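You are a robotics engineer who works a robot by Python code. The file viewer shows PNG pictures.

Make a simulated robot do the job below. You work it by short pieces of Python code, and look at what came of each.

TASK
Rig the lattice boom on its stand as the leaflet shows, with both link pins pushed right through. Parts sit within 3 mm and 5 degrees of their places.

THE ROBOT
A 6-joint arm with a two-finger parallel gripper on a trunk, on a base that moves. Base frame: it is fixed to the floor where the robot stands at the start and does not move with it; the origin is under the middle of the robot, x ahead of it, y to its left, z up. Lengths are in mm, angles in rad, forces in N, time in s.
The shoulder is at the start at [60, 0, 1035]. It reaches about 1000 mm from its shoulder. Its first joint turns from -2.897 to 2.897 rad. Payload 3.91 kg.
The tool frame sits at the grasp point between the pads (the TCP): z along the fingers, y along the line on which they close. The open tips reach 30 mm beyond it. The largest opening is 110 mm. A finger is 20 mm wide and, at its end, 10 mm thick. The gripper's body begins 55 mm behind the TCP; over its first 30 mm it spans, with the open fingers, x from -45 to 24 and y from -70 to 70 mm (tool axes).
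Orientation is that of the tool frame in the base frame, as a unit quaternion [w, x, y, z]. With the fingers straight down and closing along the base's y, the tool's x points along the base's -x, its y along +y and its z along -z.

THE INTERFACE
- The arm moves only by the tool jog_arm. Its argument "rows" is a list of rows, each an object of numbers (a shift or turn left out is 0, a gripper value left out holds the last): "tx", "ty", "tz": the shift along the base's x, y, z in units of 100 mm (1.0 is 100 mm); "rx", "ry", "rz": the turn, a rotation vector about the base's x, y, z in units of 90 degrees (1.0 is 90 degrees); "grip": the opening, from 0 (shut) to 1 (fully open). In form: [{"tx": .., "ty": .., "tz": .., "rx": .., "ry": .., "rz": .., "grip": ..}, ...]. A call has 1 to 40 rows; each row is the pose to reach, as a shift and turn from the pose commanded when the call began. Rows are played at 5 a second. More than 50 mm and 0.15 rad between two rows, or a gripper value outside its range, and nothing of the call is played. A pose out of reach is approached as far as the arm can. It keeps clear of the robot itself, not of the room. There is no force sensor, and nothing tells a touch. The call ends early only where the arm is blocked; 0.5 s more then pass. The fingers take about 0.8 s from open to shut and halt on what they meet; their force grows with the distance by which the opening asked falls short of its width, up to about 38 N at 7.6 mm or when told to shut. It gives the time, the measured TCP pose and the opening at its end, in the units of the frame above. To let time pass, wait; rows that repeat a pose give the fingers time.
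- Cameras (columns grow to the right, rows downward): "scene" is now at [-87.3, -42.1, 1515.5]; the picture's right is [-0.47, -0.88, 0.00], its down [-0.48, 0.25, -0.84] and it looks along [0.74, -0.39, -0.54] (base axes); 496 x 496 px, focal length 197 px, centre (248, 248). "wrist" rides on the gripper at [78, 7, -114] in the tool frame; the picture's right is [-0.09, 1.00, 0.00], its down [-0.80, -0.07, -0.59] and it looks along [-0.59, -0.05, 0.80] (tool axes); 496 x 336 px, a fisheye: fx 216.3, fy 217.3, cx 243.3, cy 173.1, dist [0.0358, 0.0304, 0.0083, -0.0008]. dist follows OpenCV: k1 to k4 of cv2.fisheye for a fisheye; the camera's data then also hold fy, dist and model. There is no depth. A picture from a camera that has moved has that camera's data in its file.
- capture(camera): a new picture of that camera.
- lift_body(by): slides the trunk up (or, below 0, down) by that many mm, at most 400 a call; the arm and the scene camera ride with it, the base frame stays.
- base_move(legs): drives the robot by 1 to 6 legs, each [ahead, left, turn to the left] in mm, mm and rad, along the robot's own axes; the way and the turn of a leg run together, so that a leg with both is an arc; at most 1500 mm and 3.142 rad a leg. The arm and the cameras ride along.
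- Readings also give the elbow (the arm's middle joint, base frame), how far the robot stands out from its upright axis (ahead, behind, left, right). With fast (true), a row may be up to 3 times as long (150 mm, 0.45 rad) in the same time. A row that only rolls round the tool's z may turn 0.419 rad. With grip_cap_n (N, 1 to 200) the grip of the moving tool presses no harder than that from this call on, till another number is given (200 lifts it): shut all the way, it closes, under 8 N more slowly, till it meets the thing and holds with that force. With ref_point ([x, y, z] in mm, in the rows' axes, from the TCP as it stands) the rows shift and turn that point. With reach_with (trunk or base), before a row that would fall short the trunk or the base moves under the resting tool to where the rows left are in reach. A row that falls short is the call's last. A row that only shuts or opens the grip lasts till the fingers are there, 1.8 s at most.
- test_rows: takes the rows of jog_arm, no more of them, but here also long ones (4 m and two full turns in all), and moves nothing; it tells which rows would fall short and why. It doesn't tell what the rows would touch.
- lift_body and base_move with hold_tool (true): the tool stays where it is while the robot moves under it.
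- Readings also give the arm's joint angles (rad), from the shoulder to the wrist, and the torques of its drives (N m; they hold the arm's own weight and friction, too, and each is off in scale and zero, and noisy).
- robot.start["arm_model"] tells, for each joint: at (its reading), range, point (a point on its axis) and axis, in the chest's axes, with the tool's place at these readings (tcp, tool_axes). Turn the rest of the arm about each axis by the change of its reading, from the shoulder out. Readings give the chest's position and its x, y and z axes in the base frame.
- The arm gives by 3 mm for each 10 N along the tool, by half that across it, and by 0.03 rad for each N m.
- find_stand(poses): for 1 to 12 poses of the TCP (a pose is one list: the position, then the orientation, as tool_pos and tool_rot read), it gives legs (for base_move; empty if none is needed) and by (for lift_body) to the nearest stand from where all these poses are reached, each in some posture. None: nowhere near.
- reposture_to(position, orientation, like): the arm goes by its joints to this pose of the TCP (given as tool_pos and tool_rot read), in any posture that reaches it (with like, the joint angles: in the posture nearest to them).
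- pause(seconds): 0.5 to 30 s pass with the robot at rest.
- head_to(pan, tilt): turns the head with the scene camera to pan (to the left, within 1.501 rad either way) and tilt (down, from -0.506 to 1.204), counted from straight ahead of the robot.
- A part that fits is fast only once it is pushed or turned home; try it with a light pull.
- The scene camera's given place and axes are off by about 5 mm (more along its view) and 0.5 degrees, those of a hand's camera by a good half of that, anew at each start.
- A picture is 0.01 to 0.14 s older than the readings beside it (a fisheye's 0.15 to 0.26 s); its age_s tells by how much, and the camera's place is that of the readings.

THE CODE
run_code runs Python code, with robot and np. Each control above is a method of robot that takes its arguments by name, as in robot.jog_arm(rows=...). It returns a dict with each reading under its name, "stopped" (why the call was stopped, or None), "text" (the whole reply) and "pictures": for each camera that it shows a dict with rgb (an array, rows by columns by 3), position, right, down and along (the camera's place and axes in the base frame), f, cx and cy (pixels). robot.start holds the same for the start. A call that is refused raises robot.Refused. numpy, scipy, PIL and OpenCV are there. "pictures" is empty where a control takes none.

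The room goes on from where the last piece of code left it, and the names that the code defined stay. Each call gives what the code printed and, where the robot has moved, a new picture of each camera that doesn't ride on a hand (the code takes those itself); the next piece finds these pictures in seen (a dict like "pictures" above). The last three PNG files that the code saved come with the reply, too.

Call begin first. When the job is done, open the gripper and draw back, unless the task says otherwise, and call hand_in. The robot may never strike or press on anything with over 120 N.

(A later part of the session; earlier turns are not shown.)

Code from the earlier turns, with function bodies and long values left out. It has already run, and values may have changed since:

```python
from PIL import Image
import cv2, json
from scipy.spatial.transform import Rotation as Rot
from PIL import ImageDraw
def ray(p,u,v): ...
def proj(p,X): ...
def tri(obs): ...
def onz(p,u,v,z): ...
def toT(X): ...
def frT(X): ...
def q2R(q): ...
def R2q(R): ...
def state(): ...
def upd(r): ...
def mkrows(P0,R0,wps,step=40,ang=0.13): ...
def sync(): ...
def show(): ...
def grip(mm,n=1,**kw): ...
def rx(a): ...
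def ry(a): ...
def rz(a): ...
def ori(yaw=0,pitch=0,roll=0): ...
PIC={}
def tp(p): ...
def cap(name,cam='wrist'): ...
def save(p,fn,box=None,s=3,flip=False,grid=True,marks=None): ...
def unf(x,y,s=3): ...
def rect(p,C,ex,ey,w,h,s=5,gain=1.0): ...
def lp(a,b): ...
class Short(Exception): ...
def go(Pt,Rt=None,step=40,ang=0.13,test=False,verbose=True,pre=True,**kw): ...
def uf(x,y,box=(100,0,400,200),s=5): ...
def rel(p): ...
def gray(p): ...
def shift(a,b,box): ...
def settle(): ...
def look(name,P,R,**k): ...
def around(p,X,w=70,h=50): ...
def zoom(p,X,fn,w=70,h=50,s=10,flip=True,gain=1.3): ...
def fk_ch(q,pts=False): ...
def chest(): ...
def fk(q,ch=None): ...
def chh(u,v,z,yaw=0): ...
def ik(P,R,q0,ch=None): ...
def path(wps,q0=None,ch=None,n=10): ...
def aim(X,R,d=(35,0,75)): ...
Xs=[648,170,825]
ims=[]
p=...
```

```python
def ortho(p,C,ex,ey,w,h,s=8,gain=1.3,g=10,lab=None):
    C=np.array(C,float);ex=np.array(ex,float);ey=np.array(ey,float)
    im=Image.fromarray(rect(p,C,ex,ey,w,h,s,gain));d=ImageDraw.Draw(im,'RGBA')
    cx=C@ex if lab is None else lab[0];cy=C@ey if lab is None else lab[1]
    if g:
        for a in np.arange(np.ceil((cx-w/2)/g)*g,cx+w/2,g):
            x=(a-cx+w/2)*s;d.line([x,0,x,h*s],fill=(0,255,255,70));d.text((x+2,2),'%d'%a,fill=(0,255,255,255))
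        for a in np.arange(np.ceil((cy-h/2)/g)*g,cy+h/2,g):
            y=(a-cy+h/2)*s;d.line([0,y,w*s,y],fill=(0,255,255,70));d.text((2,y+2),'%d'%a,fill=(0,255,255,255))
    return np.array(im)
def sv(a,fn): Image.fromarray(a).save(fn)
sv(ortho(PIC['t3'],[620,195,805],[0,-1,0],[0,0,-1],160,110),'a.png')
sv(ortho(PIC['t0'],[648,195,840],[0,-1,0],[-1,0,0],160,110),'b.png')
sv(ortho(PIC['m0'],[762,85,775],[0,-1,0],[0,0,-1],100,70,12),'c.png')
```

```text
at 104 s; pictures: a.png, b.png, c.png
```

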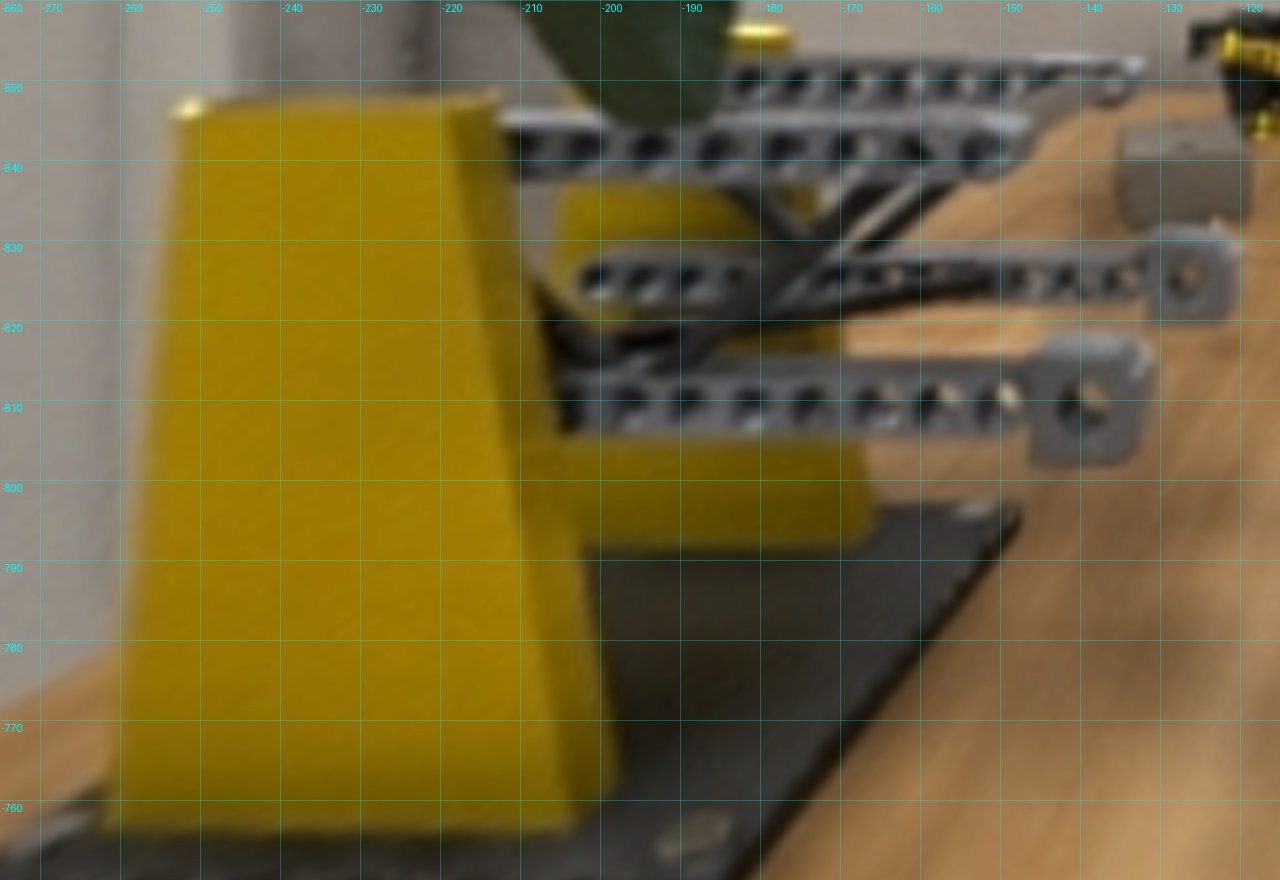

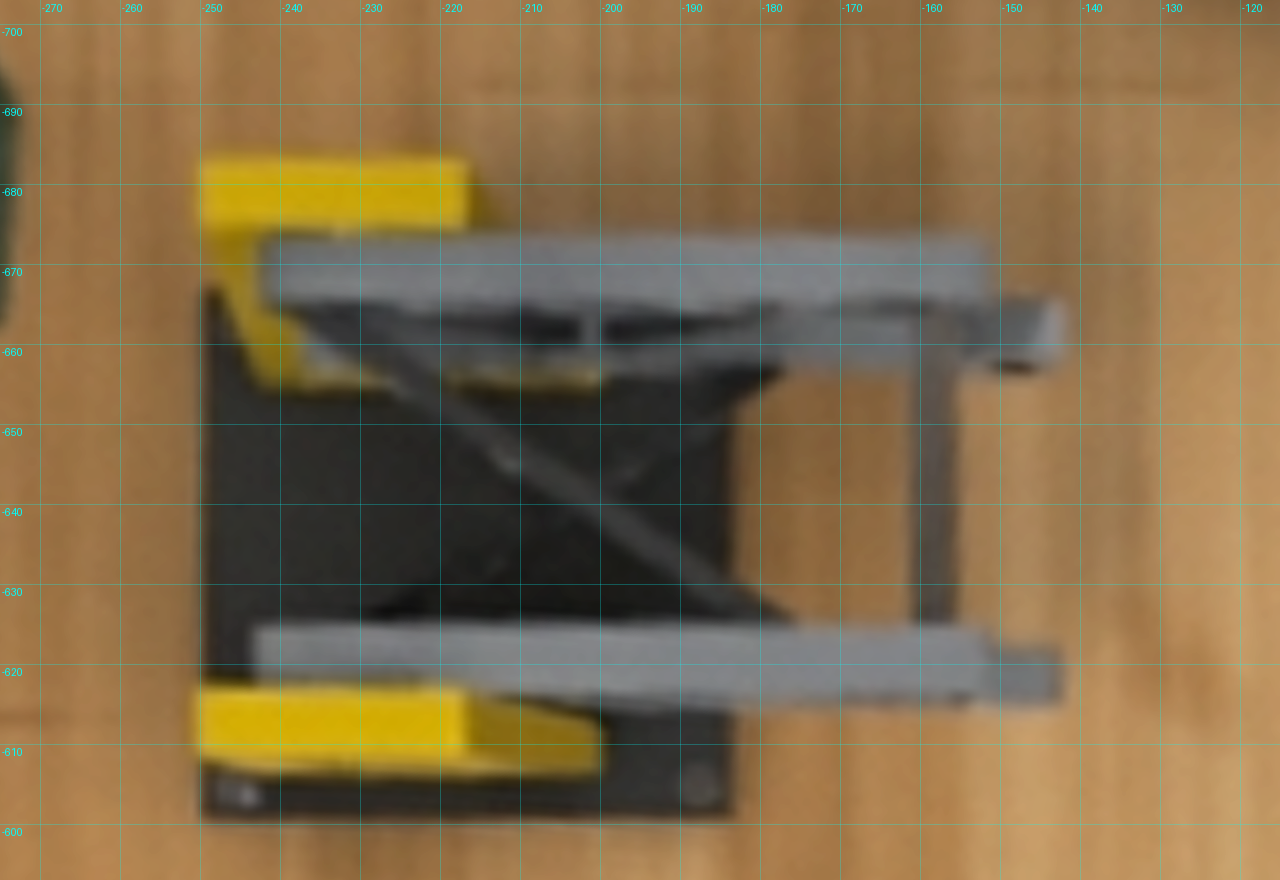

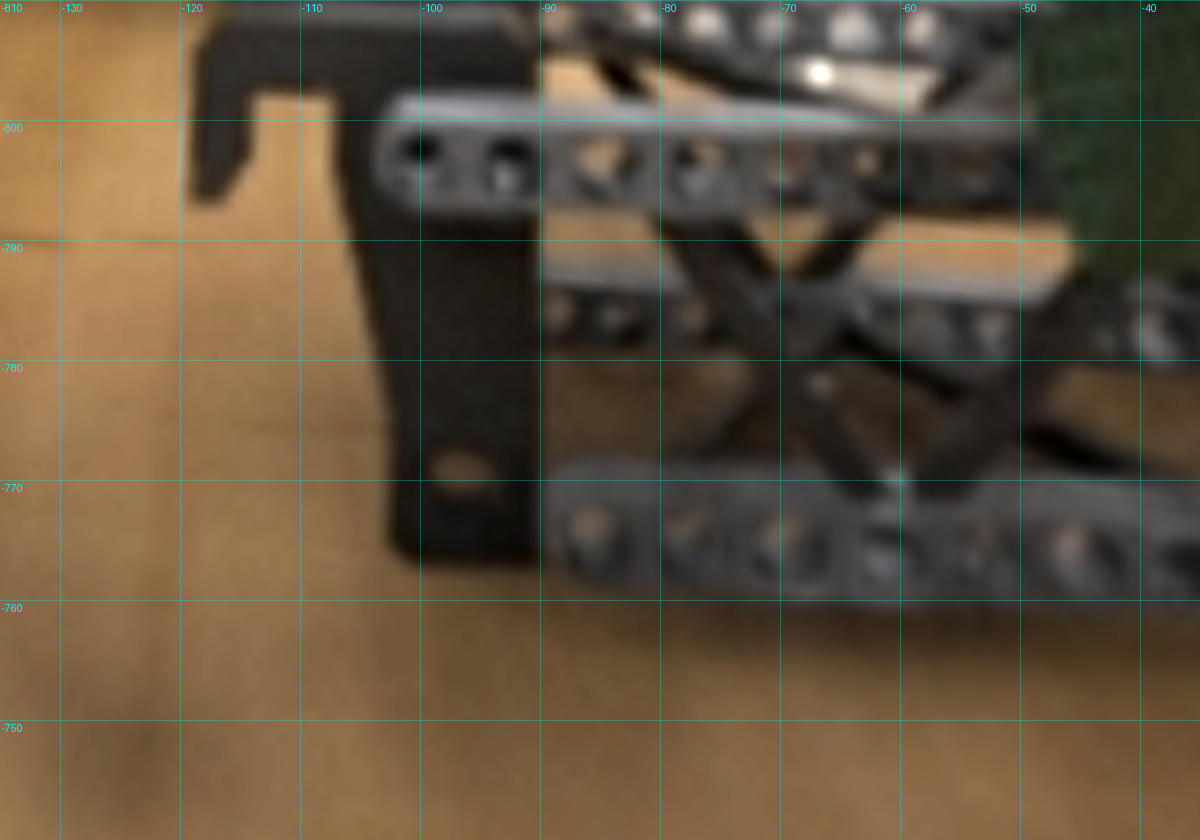

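```python
from scipy.ndimage import map_coordinates, gaussian_filter
from scipy.sparse import lil_matrix
rels=[rel(p) for p in PIC.values()]
TN=np.mean([r[0] for r in rels],0);RN=Rot.from_rotvec(np.mean([r[1] for r in rels],0)).as_matrix();print(TN)
def toolprior(p):
    Rc=np.stack([p['right'],p['down'],p['along']],1);Rt=Rot.from_matrix(Rc@RN.T).as_matrix()
    R=Rot.from_rotvec(0.5*Rot.from_matrix(p['R']@Rt.T).as_rotvec()).as_matrix()@Rt
    P=0.7*(p['position']-R@TN)+0.3*p['tcp'];return P,R
HE=np.zeros(6);VD={}
def rv2(v): return cv2.Rodrigues(np.asarray(v,float))[0]
def toolpose(k,vd=None):
    p=PIC[k]
    if 'prior' not in p: p['prior']=toolprior(p)
    P,R=p['prior'];vd=VD.get(k,np.zeros(6)) if vd is None else vd
    return P+vd[:3],rv2(vd[3:])@R
def camof(k,he=None,vd=None):
    he=HE if he is None else he;P,R=toolpose(k,vd);q=dict(PIC[k]);Rc=R@rv2(he[3:])@RN
    q['position']=P+R@(TN+he[:3]);q['right'],q['down'],q['along']=Rc.T;return q
def prism(poly,y0,y1,use=True,skip=()): return ('p',np.array(poly,float),min(y0,y1),max(y0,y1),use,skip)
def box(x0,x1,y0,y1,z0,z1,use=True,skip=()): return prism([(x0,z0),(x1,z0),(x1,z1),(x0,z1)],y0,y1,use,skip)
def cyl(A,B,r,use=True): return ('c',np.array(A,float),np.array(B,float),r,use)
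def circ(C,r,ax=(0,1,0)): return ('o',np.array(C,float),np.array(ax,float),r)
def segs(S,cam):
    # returns list of (A,B,solid index,kind) straight edges in part frame; cam = camera centre in part frame
    E=[]
    for i,s in enumerate(S):
        if s[0]=='p' and s[4]:
            P=s[1];n=len(P)
            for j in range(n):
                a,b=P[j],P[(j+1)%n]
                if j not in s[5]:
                    for y in s[2:4]: E.append(((a[0],y,a[1]),(b[0],y,b[1])))
                if j not in s[5] and (j-1)%n not in s[5]: E.append(((a[0],s[2],a[1]),(a[0],s[3],a[1])))
        elif s[0]=='c' and s[4]:
            A,B,r=s[1:4];d=(B-A)/np.linalg.norm(B-A);w=cam-A;w=w-(w@d)*d;D=np.linalg.norm(w);w/=D
            n=np.array([d[1]*w[2]-d[2]*w[1],d[2]*w[0]-d[0]*w[2],d[0]*w[1]-d[1]*w[0]])
            c=min(r/D,.99);sn=np.sqrt(1-c*c)
            for sg in(1,-1): o=r*(c*w+sg*sn*n);E.append((A+o,B+o))
        elif s[0]=='o':
            C,ax,r=s[1:4];e1=np.cross(ax,[0.3,0.1,1.] if abs(ax[2])<.9 else [1.,0,0]);e1/=np.linalg.norm(e1);e2=np.cross(ax,e1)
            th=np.linspace(0,2*np.pi,17);Q=C+r*1.02*(np.cos(th)[:,None]*e1+np.sin(th)[:,None]*e2)
            for j in range(16): E.append((Q[j],Q[j+1]))
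    return np.array(E,float).reshape(-1,2,3)
def occluded(S,X,cam,eps=0.15):
    D=cam-X;occ=np.zeros(len(X),bool);L=np.linalg.norm(D,axis=1);D=D/L[:,None]
    for s in S:
        if s[0]=='p':
            P=s[1];e=np.roll(P,-1,0)-P;n=np.stack([e[:,1],0*e[:,0],-e[:,0]],1);n/=np.linalg.norm(n,axis=1)[:,None]
            cen=np.array([P[:,0].mean(),0,P[:,1].mean()]);o=n[:,0]*P[:,0]+n[:,2]*P[:,1]
            sg=np.sign(o-n@cen);n=n*sg[:,None];o=o*sg
            n=np.vstack([n,[0,1,0],[0,-1,0]]);o=np.r_[o,s[3],-s[2]]-eps
            num=o-X@n.T;den=D@n.T;den[abs(den)<1e-9]=1e-9;t=num/den
            t0=np.where(den<0,t,0).max(1);t1=np.where(den>0,t,1e9).min(1);occ|=(np.maximum(t0,0)<t1)
        elif s[0]=='c':
            A,B,r=s[1:4];Ln=np.linalg.norm(B-A);d=(B-A)/Ln;W=X-A;wa=W@d;da=D@d;Wp=W-wa[:,None]*d;Dp=D-da[:,None]*d
            a=(Dp**2).sum(1)+1e-12;b=(Wp*Dp).sum(1);c=(Wp**2).sum(1)-(r-eps)**2;disc=b*b-a*c;sq=np.sqrt(np.maximum(disc,0))
            t0=(-b-sq)/a;t1=(-b+sq)/a;da=np.where(abs(da)<1e-9,1e-9,da);ta=(eps-wa)/da;tb=(Ln-eps-wa)/da
            t0=np.maximum(np.maximum(t0,np.minimum(ta,tb)),0);t1=np.minimum(t1,np.maximum(ta,tb));occ|=(disc>0)&(t0<t1)
    return occ
def gmask(p):
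    if 'mask' in p: return p['mask']
    im=p['rgb'].astype(int);m=((im[...,1]>im[...,0]+4)&(im[...,1]>im[...,2]+2)).astype(np.uint8)
    m=cv2.morphologyEx(m,cv2.MORPH_OPEN,np.ones((3,3),np.uint8));m=cv2.morphologyEx(m,cv2.MORPH_CLOSE,np.ones((9,9),np.uint8))
    yy,xx=np.mgrid[:336,:496];m[yy>195-(xx-100)*0.05]=1;m[np.hypot(xx-243,yy-173)>250]=1;m[:2]=1
    p['mask']=cv2.dilate(m,np.ones((5,5),np.uint8))>0;return p['mask']
def lab(p):
    if 'lab' not in p:
        L=cv2.cvtColor(p['rgb'].astype(np.float32)/255,cv2.COLOR_RGB2Lab);L[...,1:]*=1.3
        p['lab']=np.stack([gaussian_filter(L[...,c],0.5) for c in range(3)],0)
    return p['lab']
def visible(k,S,T,others=(),sp=1.5):
    c=camof(k);P,R=T;cl=R.T@(c['position']-P);E=segs(S,cl)
    idx=[];fr=[]
    for i,(A,B) in enumerate(E):
        n=max(1,int(np.linalg.norm(B-A)/sp));idx+=[i]*n;fr+=list((np.arange(n)+.5)/n)
    idx=np.array(idx);fr=np.array(fr);X=E[idx,0]+fr[:,None]*(E[idx,1]-E[idx,0]);d=E[idx,1]-E[idx,0];d/=np.linalg.norm(d,axis=1)[:,None]
    ok=~occluded(S,X,cl);Xw=X@R.T+P
    for S2,(P2,R2) in others: ok&=~occluded(S2,(Xw-P2)@R2,R2.T@(c['position']-P2))
    uv=proj(c,Xw);t=proj(c,Xw+0.2*d@R.T)-uv;tn=np.linalg.norm(t,axis=1);t/=tn[:,None]+1e-12
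    ok&=(uv[:,0]>3)&(uv[:,0]<492)&(uv[:,1]>3)&(uv[:,1]<332)&(tn>0.03)
    ii=np.clip(np.round(uv).astype(int),0,[495,335]);ok&=~gmask(PIC[k])[ii[:,1],ii[:,0]]
    return idx[ok],fr[ok],uv[ok],np.stack([-t[ok,1],t[ok,0]],1)
def assoc(k,S,T,rad,others=(),thr=3.0):
    idx,fr,uv,n=visible(k,S,T,others)
    if len(idx)==0: return None
    L=lab(PIC[k]);st=0.25;ss=np.arange(-rad-1,rad+1.01,st);t=np.stack([n[:,1],-n[:,0]],1);prof=0
    for o in(-1,0,1):
        G=uv[:,None]+ss[None,:,None]*n[:,None]+o*t[:,None]
        prof=prof+np.stack([map_coordinates(L[c],[G[...,1],G[...,0]],order=1,mode='nearest') for c in range(3)],-1)/3
    g=np.linalg.norm(prof[:,6:]-prof[:,:-6],axis=2)/1.5;s=ss[3:-3]
    pk=(g[:,1:-1]>=g[:,:-2])&(g[:,1:-1]>g[:,2:]);sc=np.where(pk,g[:,1:-1],0)*np.exp(-0.5*(s[1:-1]/rad)**2)
    j=sc.argmax(1)+1;r=np.arange(len(j));a,b,c=g[r,j-1],g[r,j],g[r,j+1];off=s[j]+st*0.5*(a-c)/(a-2*b+c-1e-9)
    ok=(sc.max(1)>0)&(b>thr)
    # drop samples with another, nearly parallel model edge close by
    from scipy.spatial import cKDTree
    for i1,i2 in cKDTree(uv).query_pairs(2.6):
        if abs(idx[i1]-idx[i2])>0 and abs(n[i1]@n[i2])>0.95 and 0.6<abs((uv[i1]-uv[i2])@n[i1]): ok[i1]=ok[i2]=False
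    return dict(idx=idx[ok],fr=fr[ok],m=(uv+off[:,None]*n)[ok],n=n[ok],w=np.clip(b[ok]/8,0.3,1))
def eres(c,S,T,A):
    P,R=T;E=segs(S,R.T@(c['position']-P));X=E[A['idx'],0]+A['fr'][:,None]*(E[A['idx'],1]-E[A['idx'],0])
    return ((proj(c,X@R.T+P)-A['m'])*A['n']).sum(1)
def overlay(k,objs,box=None,s=6,gain=1.3,flip=True,X=None,w=70,h=50):
    c=camof(k)
    if X is not None: box=around(c,X,w,h)
    box=box or (0,0,496,220)
    im=Image.fromarray(np.clip(c['rgb']*gain,0,255).astype(np.uint8)).crop(box);im=im.resize((int(im.width*s),int(im.height*s)),Image.BICUBIC);d=ImageDraw.Draw(im)
    for i,(S,T) in enumerate(objs):
        _,_,uv,_=visible(k,S,T,[o for j,o in enumerate(objs) if j!=i],sp=0.8)
        for u,v in uv:
            x=(u+.5-box[0])*s;y=(v+.5-box[1])*s;d.rectangle([x-.5,y-.5,x+.5,y+.5],fill=[(0,255,255),(255,0,255),(0,255,0),(255,255,255),(255,255,255)][i])
    return np.array(im.rotate(180) if flip else im)
G=dict(yi=20.,yo=28.,hc=4.,H=32.,xt=-12.,xb=-18.,rb=2.8,zb=32.,e=7.,eh=7.,rh=3.2,x0=-103.,
       yp0=28.5,yp1=37.5,pz=36.,pa=-110.,pb=-77.,pc=-118.,pd=-64.,bz=-54.,bz0=-58.,bx0=-127.,bx1=-37.,by=45.,el=7.)
def endparts(g,x,x0,xt0):
    S=[]
    for s in(1,-1):
        y0,y1=s*g['yi'],s*g['yo'];e=g['e'];eh=g['eh']
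        S+=[box(x0,x-g['el'],y0,y1,-g['hc'],g['hc'],skip=(1,3)),box(xt0,x+g['xt']-2,y0,y1,g['H']-g['hc'],g['H']+g['hc'],skip=(1,3)),
            prism([(x-g['el'],-eh),(x+e-3,-eh),(x+e,-eh+3),(x+e,eh-3),(x+e-3,eh),(x-g['el'],eh)],y0,y1),circ((x,y0,0),g['rh']),circ((x,y1,0),g['rh']),
            cyl((x+g['xt']-4,y0,g['H']),(x+g['xt']-4,y1,g['H']),g['hc'],False)]
    S.append(cyl((x+g['xb'],-g['yi'],g['zb']),(x+g['xb'],g['yi'],g['zb']),g['rb']))
    return S
def m_stand(g):
    S=endparts(g,0,g['x0'],g['x0'])
    for s in(1,-1): S.append(prism([(g['pc'],g['bz']),(g['pd'],g['bz']),(g['pb'],g['pz']),(g['pa'],g['pz'])],s*g['yp0'],s*g['yp1']))
    S.append(box(g['bx0'],g['bx1'],-g['by'],g['by'],g['bz0'],g['bz']))
    return S
RB=np.array([[0,1.,0],[-1,0,0],[0,0,1]])
POSE={'stand':(np.array([645,140,810.]),RB)}
sv(np.vstack([np.hstack([overlay(k,[(m_stand(G),POSE['stand'])],X=[645,190,810],w=80,h=60,s=3) for k in ks]) for ks in(['t0','t3','t5'],['t8','t9','t11'],['t12','t13','t6'])]),'a.png')
```

```text
[  78.478    6.762 -113.282]
at 104 s; pictures: a.png
```

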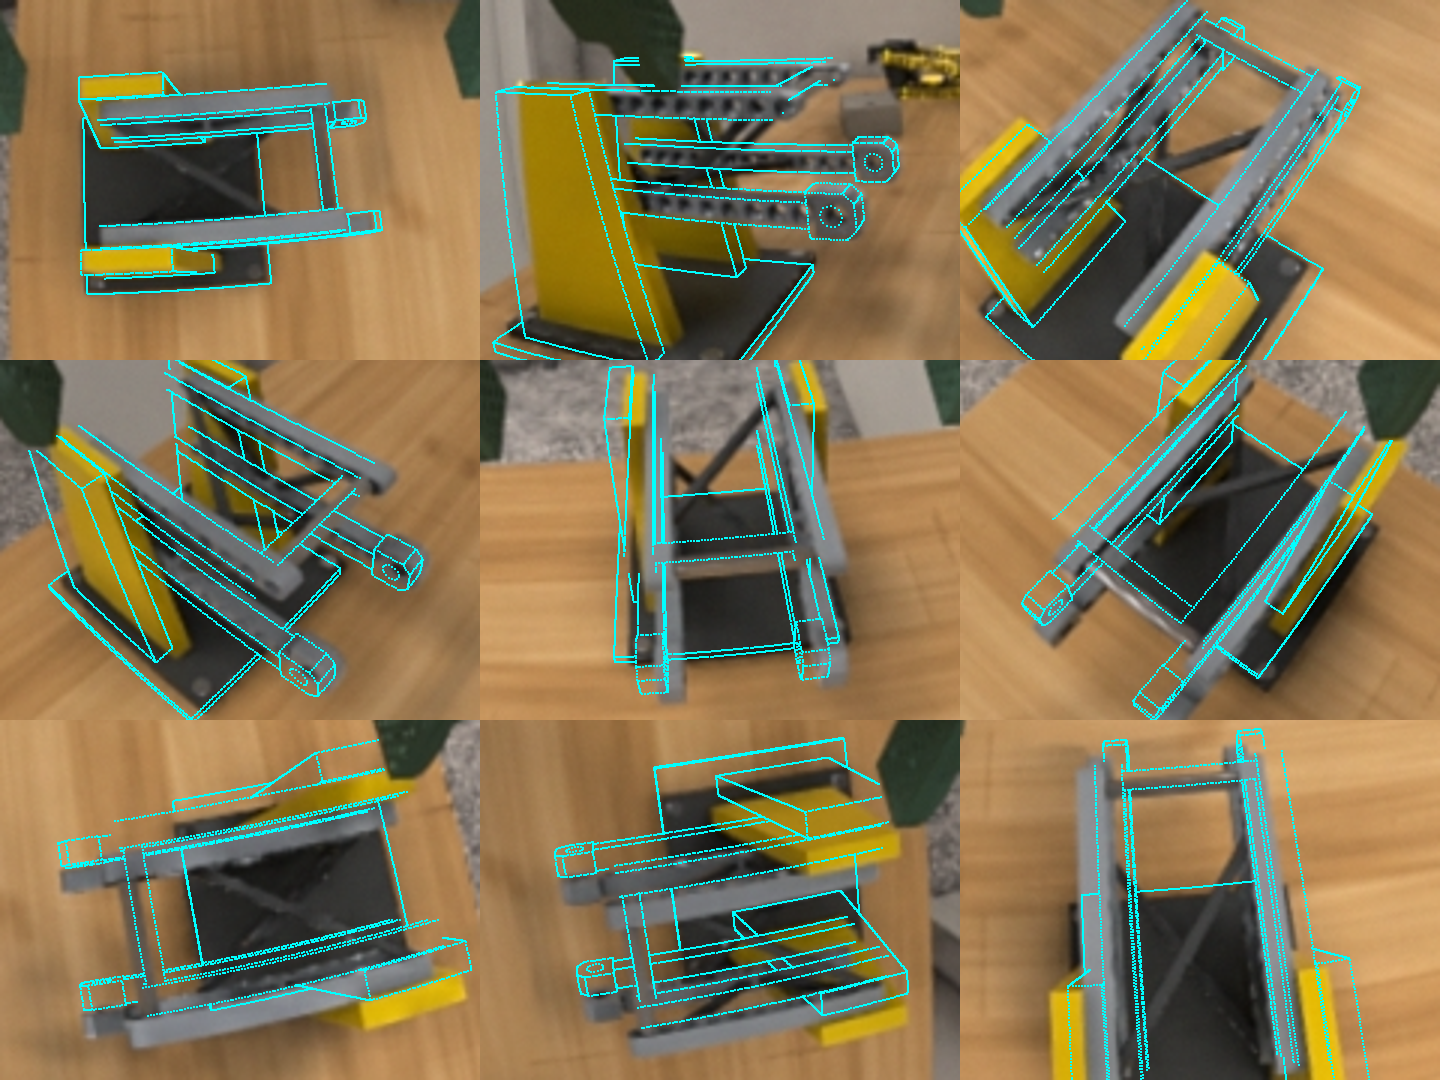

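```python
MODELS={'stand':m_stand}
def fit(obs,dims=(),he=False,poses=(),views=True,rads=(3,2,1.5),vsig=(0.6,0.002),dsig=2.0,psig=None,verbose=True,occl=None,thr=3.0):
    # obs: list of (view, model name, pose name); pose names starting with 'h' ride with the tool
    global HE
    ks=sorted(set(o[0] for o in obs));vks=ks if views is True else [k for k in ks if views and k in views]
    def getT(pn,k,PO,vd=None):
        if pn[0]=='@':
            P,R=toolpose(k,vd);return P+R@PO[pn][0],R@PO[pn][1]
        return PO[pn]
    G0={d:G[d] for d in dims};PO0={n:POSE[n] for n in poses}
    x=np.r_[[G[d] for d in dims],HE if he else [],np.zeros(6*len(poses)),np.concatenate([VD.get(k,np.zeros(6)) for k in vks]) if vks else []]
    nd=len(dims);ip=nd+(6 if he else 0);iv=ip+6*len(poses)
    def unpack(x):
        g=dict(G);g.update(zip(dims,x[:nd]));h=x[nd:nd+6] if he else HE;PO=dict(POSE)
        for i,n in enumerate(poses):
            d=x[ip+6*i:ip+6*i+6];PO[n]=(PO0[n][0]+PO0[n][1]@d[:3],PO0[n][1]@rv2(d[3:]))
        vd={k:VD.get(k,np.zeros(6)) for k in ks};vd.update({k:x[iv+6*i:iv+6*i+6] for i,k in enumerate(vks)})
        return g,h,PO,vd
    sig=np.r_[[dsig]*nd,([4]*3+[.008]*3) if he else [],np.concatenate([(psig or {}).get(n,[30]*3+[.3]*3) for n in poses]) if poses else [],([vsig[0]]*3+[vsig[1]]*3)*len(vks)]
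    x0=np.zeros(len(x));x0[:nd]=[G0[d] for d in dims]
    for rad in rads:
        A=[]
        for k,m,pn in obs:
            oth=[(MODELS[m2](G),getT(p2,k,POSE)) for k2,m2,p2 in list(obs)+list(occl or []) if k2==k and p2!=pn]
            A.append(assoc(k,MODELS[m](G),getT(pn,k,POSE),rad,oth,thr))
        use=[i for i,a in enumerate(A) if a is not None and len(a['idx'])]
        def res(x,which):
            g,h,PO,vd=unpack(x);MS={m:MODELS[m](g) for m in set(obs[i][1] for i in which)}
            return {i:eres(camof(obs[i][0],h,vd[obs[i][0]]),MS[obs[i][1]],getT(obs[i][2],obs[i][0],PO,vd[obs[i][0]]),A[i]) for i in which}
        off=np.cumsum([0]+[len(A[i]['idx']) for i in use]);sl={i:slice(off[j],off[j+1]) for j,i in enumerate(use)};W=np.concatenate([A[i]['w'] for i in use])
        r0=res(x,use);r=np.concatenate([r0[i] for i in use]);J=np.zeros((len(r),len(x)))
        for j in range(len(x)):
            wh=use if j<ip else [i for i in use if obs[i][2]==poses[(j-ip)//6]] if j<iv else [i for i in use if obs[i][0]==vks[(j-iv)//6]]
            e=1e-4;xx=x.copy();xx[j]+=e;rr=res(xx,wh)
            for i in wh: J[sl[i],j]=(rr[i]-r0[i])/e
        dx=np.zeros(len(x));cs=rad/3.5
        for it in range(12):
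            e=r+J@dx;w=W/(1+(e/cs)**2)/1.2**2
            Hh=J.T@(J*w[:,None])+np.diag(1/sig**2);dx=np.linalg.solve(Hh,-J.T@(w*r)-(x-x0)/sig**2)
        x=x+dx;g,h,PO,vd=unpack(x);G.update(g);HE=np.array(h);POSE.update(PO);VD.update({k:np.array(vd[k]) for k in vks})
    e=r+J@dx;sd=np.sqrt(np.diag(np.linalg.inv(Hh)))
    if verbose:
        print('n',len(e),'med|e| %.2f'%np.median(abs(e)),'inl %.2f'%np.mean(abs(e)<0.6))
        if dims: print({d:round(float(G[d]),2) for d in dims})
        if he: print('HE',HE[:3],HE[3:]*1000,'sd',sd[nd:nd+3],sd[nd+3:nd+6]*1000)
        for i,n in enumerate(poses):
            Rr=POSE[n][1] if n[0]=='@' else POSE[n][1]@RB.T
            print(n,POSE[n][0].round(2),Rot.from_matrix(Rr).as_rotvec(degrees=True).round(2),'sd',sd[ip+6*i:ip+6*i+3].round(2),np.degrees(sd[ip+6*i+3:ip+6*i+6]).round(2))
def mosaic(ks,objs,X,w=80,h=60,s=3,cols=3,**kw):
    ims=[overlay(k,objs(k) if callable(objs) else objs,X=X,w=w,h=h,s=s,**kw) for k in ks]
    while len(ims)%cols: ims.append(ims[0]*0)
    return np.vstack([np.hstack(ims[i:i+cols]) for i in range(0,len(ims),cols)])
HE=np.array([-3.5,0,0,0,0,0]);POSE['stand']=(np.array([648.5,140,810.]),RB)
G.update(pa=-108,pc=-115,xb=-15,xt=-10)
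TK=['t0','t1','t2','t3','t4','t5','t6','t7','t8','t9','t10','t11','t12','t13']
obsS=[(k,'stand','stand') for k in TK]
import time;t0=time.time()
fit(obsS,he=True,poses=['stand'],views=False,rads=(5,5,4,3))
fit(obsS,dims=['pa','pb','pc','pd','pz','yp0','yp1','bz','bz0','bx0','bx1','by','H','xb','zb'],he=True,poses=['stand'],rads=(4,3,3,2))
print(time.time()-t0)
sv(mosaic(['t0','t3','t5','t8','t9','t11','t12','t13','t6'],[(m_stand(G),POSE['stand'])],[645,190,810]),'a.png')
```

```text
n 11041 med|e| 0.69 inl 0.45
HE [-2.694 -0.017 -5.729] [ 2.221 -1.86  -7.328] sd [0.132 0.149 0.126] [0.633 0.591 0.907]
stand [650.44 140.14 813.14] [-0.02 -0.43  0.19] sd [0.04 0.05 0.07] [0.04 0.05 0.06]
n 10123 med|e| 0.16 inl 0.88
{'pa': -106.3, 'pb': -74.21, 'pc': -114.42, 'pd': -57.98, 'pz': 38.74, 'yp0': 27.78, 'yp1': 36.17, 'bz': -47.82, 'bz0': -52.87, 'bx0': -123.94, 'bx1': -36.06, 'by': 43.85, 'H': 31.95, 'xb': -16.16, 'zb': 31.88}
HE [-2.88  -0.306 -2.308] [ 1.42  -5.088 -5.193] sd [0.253 0.281 0.51 ] [0.905 0.965 2.257]
stand [650.63 140.24 812.12] [ 0.07 -0.09  0.41] sd [0.2  0.21 0.46] [0.05 0.12 0.13]
10.13956880569458
at 104 s; pictures: a.png
```

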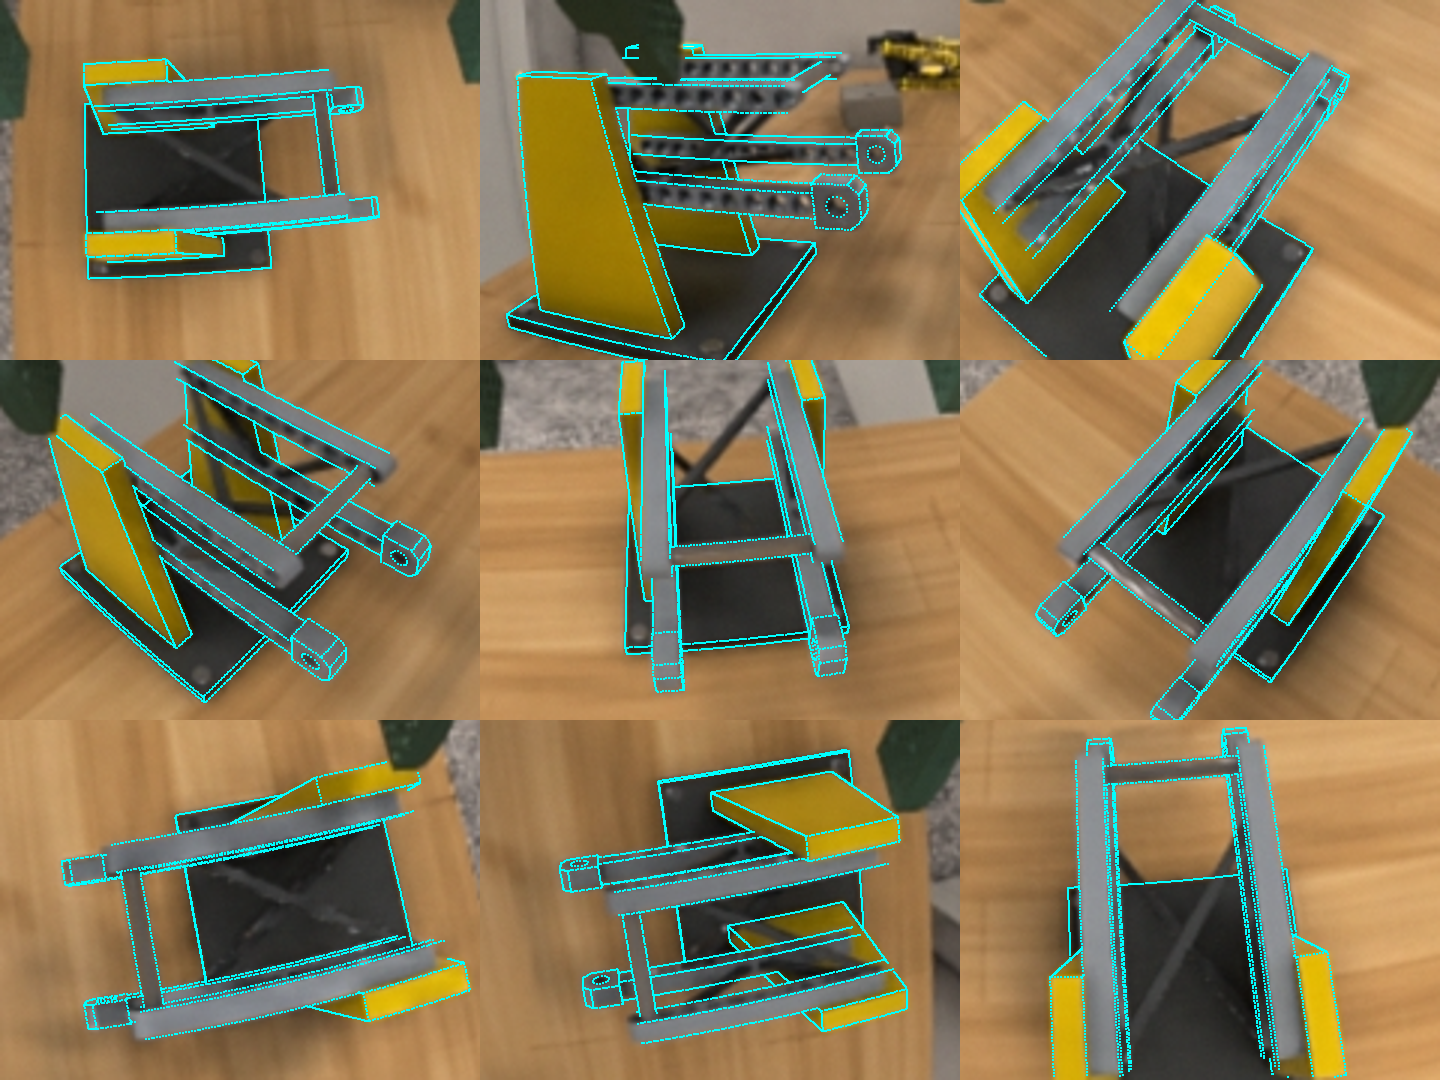

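```python
fit(obsS,dims=['pa','pb','pc','pd','pz','yp0','yp1','bz','bz0','bx0','bx1','by','H','xb','zb','yi','yo','hc','rb','e','eh','el','rh'],he=True,poses=['stand'],rads=(2,1.5,1.5))
for k in TK: print(k,VD[k][:3].round(2),(VD[k][3:]*1000).round(1))
G.update(L=160.,hy0=11.,hy1=19.,hx0=-25.,sx0=-19.3,sx1=-12.7,sz=35.,hz=42.,tz=25.,lx0=-7.,lx1=7.,lz=-7.,kz=7.,kz1=30.,xl0=7.5,xt0=-8.)
def hookparts(g):
    S=[]
    for s in(1,-1):
        y0,y1=s*g['hy0'],s*g['hy1']
        S+=[prism([(g['lx0'],g['lz']),(g['lx1'],g['lz']),(g['lx1'],g['kz']),(g['lx0'],g['kz'])],y0,y1,skip=(2,)),
            prism([(g['lx0'],g['kz']-.3),(g['lx1'],g['kz']-.3),(g['lx1'],g['kz1']),(g['sx1'],g['kz1'])],y0,y1,skip=(0,2)),
            box(g['sx1'],g['lx1'],y0,y1,g['kz1']-.3,g['sz']+.3,skip=(0,2)),
            prism([(g['hx0'],g['sz']),(g['lx1'],g['sz']),(g['lx1'],g['hz']),(g['hx0']+2,g['hz']),(g['hx0'],g['hz']-2)],y0,y1,skip=(0,3)),
            box(g['sx0'],g['sx1'],y0,y1,g['sz'],g['sz']+2,skip=(1,2,3)),
            prism([(g['hx0'],g['tz']),(g['hx0']+2.5,g['tz']),(g['sx0'],g['tz']+4),(g['sx0'],g['sz']+.3),(g['hx0'],g['sz']+.3)],y0,y1,skip=(3,)),
            circ((0,y0,0),g['rh']),circ((0,y1,0),g['rh'])]
    return S
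def m_mid(g): return hookparts(g)+endparts(g,g['L'],g['xl0']+3,g['xt0']+3)
MODELS['mid']=m_mid
def ufz(x,y,box,s=10): return (box[2]-x/s-.5,box[3]-y/s-.5)
print(tri([(camof('m0'),*ufz(585,75,(176,57,316,157))),(camof('m2'),*ufz(490,598,(175,41,315,141)))]))
print(tri([(camof('m1'),*ufz(1185,275,(170,60,310,160))),(camof('m3'),*ufz(1270,185,(173,41,313,141)))]))
```

```text
n 9827 med|e| 0.14 inl 0.91
{'pa': -106.15, 'pb': -74.03, 'pc': -114.32, 'pd': -57.94, 'pz': 38.91, 'yp0': 27.79, 'yp1': 36.18, 'bz': -47.39, 'bz0': -52.47, 'bx0': -123.85, 'bx1': -36.04, 'by': 43.82, 'H': 32.12, 'xb': -16.0, 'zb': 31.96, 'yi': 19.93, 'yo': 28.14, 'hc': 3.58, 'rb': 2.9, 'e': 6.92, 'eh': 6.82, 'el': 6.76, 'rh': 2.99}
HE [-2.817 -0.243 -2.32 ] [ 1.349 -5.43  -3.83 ] sd [0.386 0.284 1.107] [0.916 0.99  2.282]
stand [650.57 140.32 812.14] [-0.02 -0.04  0.35] sd [0.29 0.21 0.48] [0.06 0.12 0.13]
t0 [ 0.87 -1.63  0.66] [-2.4 -0.8  0.7]
t1 [-0.31  0.04 -0.06] [ 0.2  1.9 -2.4]
t2 [ 0.45 -0.43 -0.25] [-0.1 -1.  -0.3]
t3 [-0.23 -0.03 -0.14] [-0.7  0.4  0.6]
t4 [ 0.15  0.19 -0.06] [ 0.8  0.8 -0.3]
t5 [-0.1   0.02 -0.23] [-1.1 -0.2 -0. ]
t6 [-0.03 -0.24  0.13] [-0.2  0.1 -0.1]
t7 [-0.17  1.11 -0.44] [ 0.7 -0.6  0. ]
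t8 [-0.38 -0.02 -0.02] [-0.   0.1  0.5]
t9 [-0.27  0.36  0.07] [0.4 0.1 0.9]
t10 [-0.7   0.49 -0.41] [ 0.5  0.3 -0.1]
t11 [0.05 0.27 0.3 ] [ 0.7 -0.   0.3]
t12 [0.72 0.5  0.91] [ 1.1 -0.8  0.1]
t13 [-0.06 -0.61 -0.45] [-1.2 -0.6 -0.5]
(array([774.405, 113.497, 808.443]), [[-2.5, -0.0], [2.7, -0.1]])
(array([809.248, -87.321, 774.546]), [[-1.6, 0.5], [1.8, 0.0]])
at 104 s; pictures: none, as the robot has not moved
```

```python
G['L']=176.;POSE['mid']=(np.array([790,90,766.5]),RB)
MK=['m0','m1','m2','m3','s2']
sv(np.vstack([overlay(k,[(m_mid(G),POSE['mid'])],box=(100,30,400,150),s=4) for k in ['m0','m1']]),'a.png')
sv(np.vstack([overlay(k,[(m_mid(G),POSE['mid'])],box=(100,30,400,150),s=4) for k in ['m2','m3']]),'b.png')
```

```text
at 104 s; pictures: a.png, b.png
```

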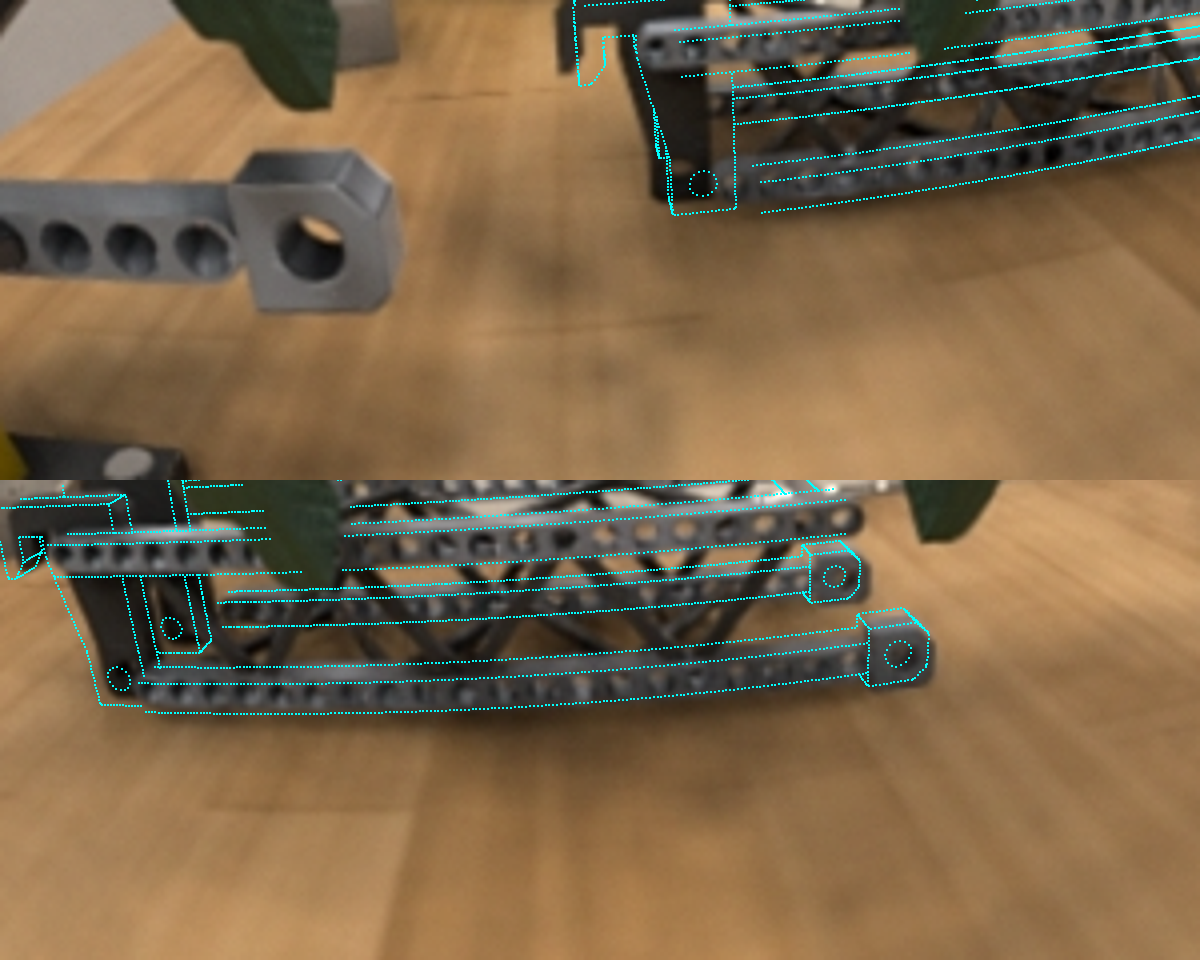

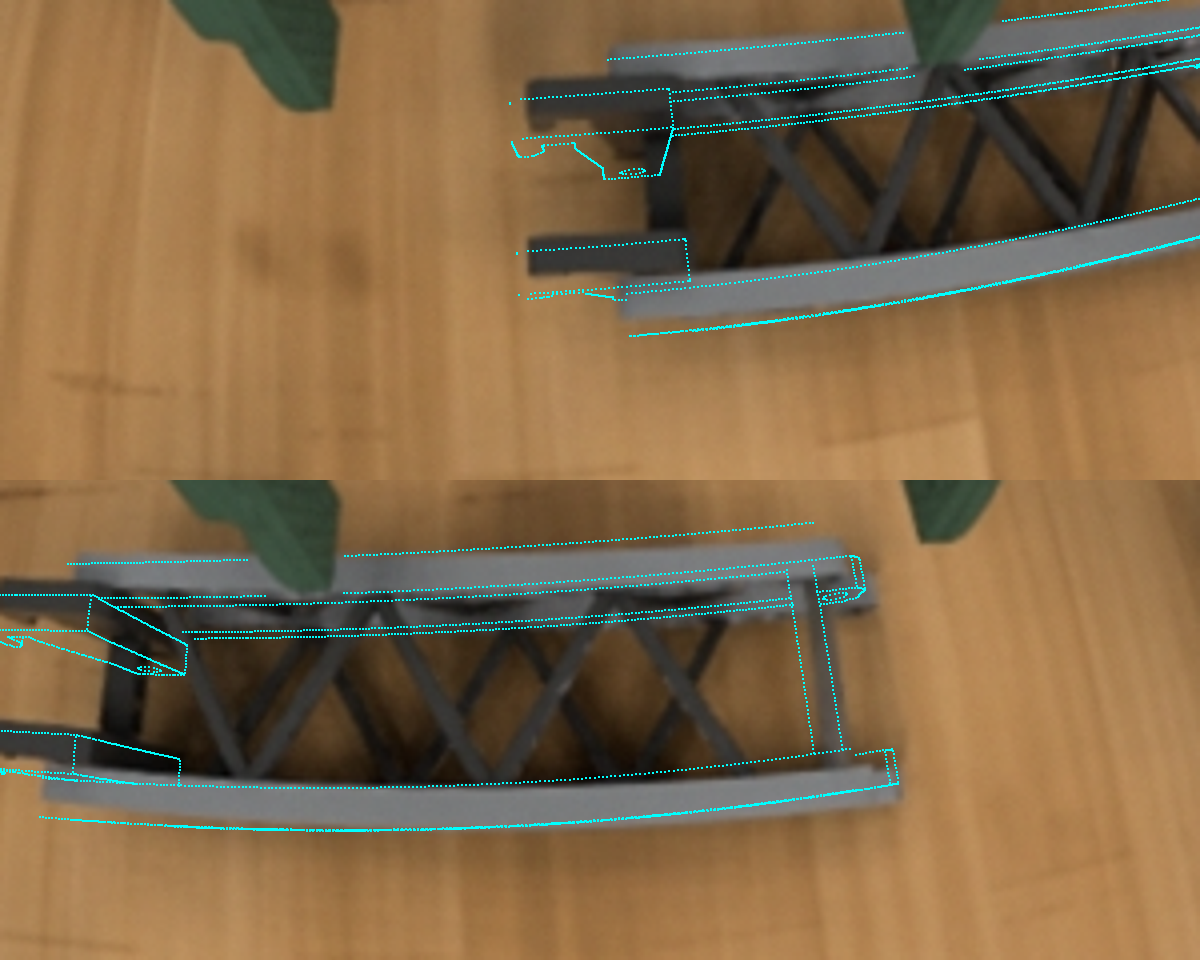

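```python
G.update(hx0=-24,sx0=-19,sx1=-13,hy0=11.5,hy1=18.5)
POSE['mid']=(np.array([793,88,766.5]),rz(-2.3)@RB)
flat=[10,10,1.5,.003,.003,.1]
fit([(k,'mid','mid') for k in['m2','m3']],poses=['mid'],views=False,rads=(5,4,3,2),psig={'mid':flat})
fit([(k,'mid','mid') for k in['m2','m3']],dims=['L','hy0','hy1','hx0','lx1'],poses=['mid'],rads=(4,3,2),psig={'mid':flat})
for k in['s1','s2','t1','t5','m0','m1']:
    POSE['mid_'+k]=(POSE['mid'][0]+([0,4,0] if k!='m1' else [0,0,0]),POSE['mid'][1])
    fit([(k,'mid','mid_'+k)],poses=['mid_'+k],views=False,rads=(4,3,3,2),psig={'mid_'+k:[10,10,0.3,.003,.003,.1]})
sv(np.vstack([overlay(k,[(m_mid(G),POSE['mid_'+k])],box=(100,40,400,160),s=4) for k in ['m0','m1']]),'a.png')
sv(np.vstack([overlay(k,[(m_mid(G),POSE['mid'])],box=(100,30,400,150),s=4) for k in ['m2','m3']]),'b.png')
sv(np.vstack([overlay(k,[(m_mid(G),POSE['mid'])],X=[790,10,780],w=100,h=40,s=6) for k in ['s2','t1']]),'c.png')
```

```text
n 1325 med|e| 0.12 inl 0.86
mid [792.97  87.43 766.4 ] [-0.01  0.09 -2.34] sd [0.15 0.08 0.3 ] [0.11 0.13 0.04]
n 1344 med|e| 0.10 inl 0.94
{'L': 176.22, 'hy0': 12.18, 'hy1': 19.24, 'hx0': -24.95, 'lx1': 7.69}
mid [792.93  87.54 766.05] [ 0.    0.14 -2.31] sd [0.55 0.46 0.53] [0.12 0.14 0.09]
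n 149 med|e| 0.89 inl 0.40
mid_s1 [790.8   92.14 766.04] [-0.01  0.14  2.64] sd [1.23 0.51 0.3 ] [0.17 0.17 0.32]
n 133 med|e| 0.71 inl 0.44
mid_s2 [794.69  94.3  766.06] [ 0.    0.14 -0.49] sd [0.58 0.56 0.3 ] [0.17 0.17 0.32]
n 870 med|e| 0.95 inl 0.37
mid_t1 [789.23  95.84 766.15] [-0.06  0.09 -1.22] sd [0.32 0.37 0.28] [0.16 0.16 0.2 ]
n 402 med|e| 0.24 inl 0.79
mid_t5 [793.05  88.64 766.03] [ 0.    0.09 -2.53] sd [0.55 0.4  0.3 ] [0.16 0.17 0.33]
n 978 med|e| 0.29 inl 0.75
mid_m0 [796.8   92.73 766.24] [-0.09  0.08 -4.21] sd [0.16 0.58 0.21] [0.11 0.08 0.22]
n 1153 med|e| 0.29 inl 0.73
mid_m1 [793.79  88.95 766.35] [-0.03  0.06 -2.24] sd [0.19 0.34 0.15] [0.1  0.1  0.25]
at 104 s; pictures: a.png, b.png, c.png
```

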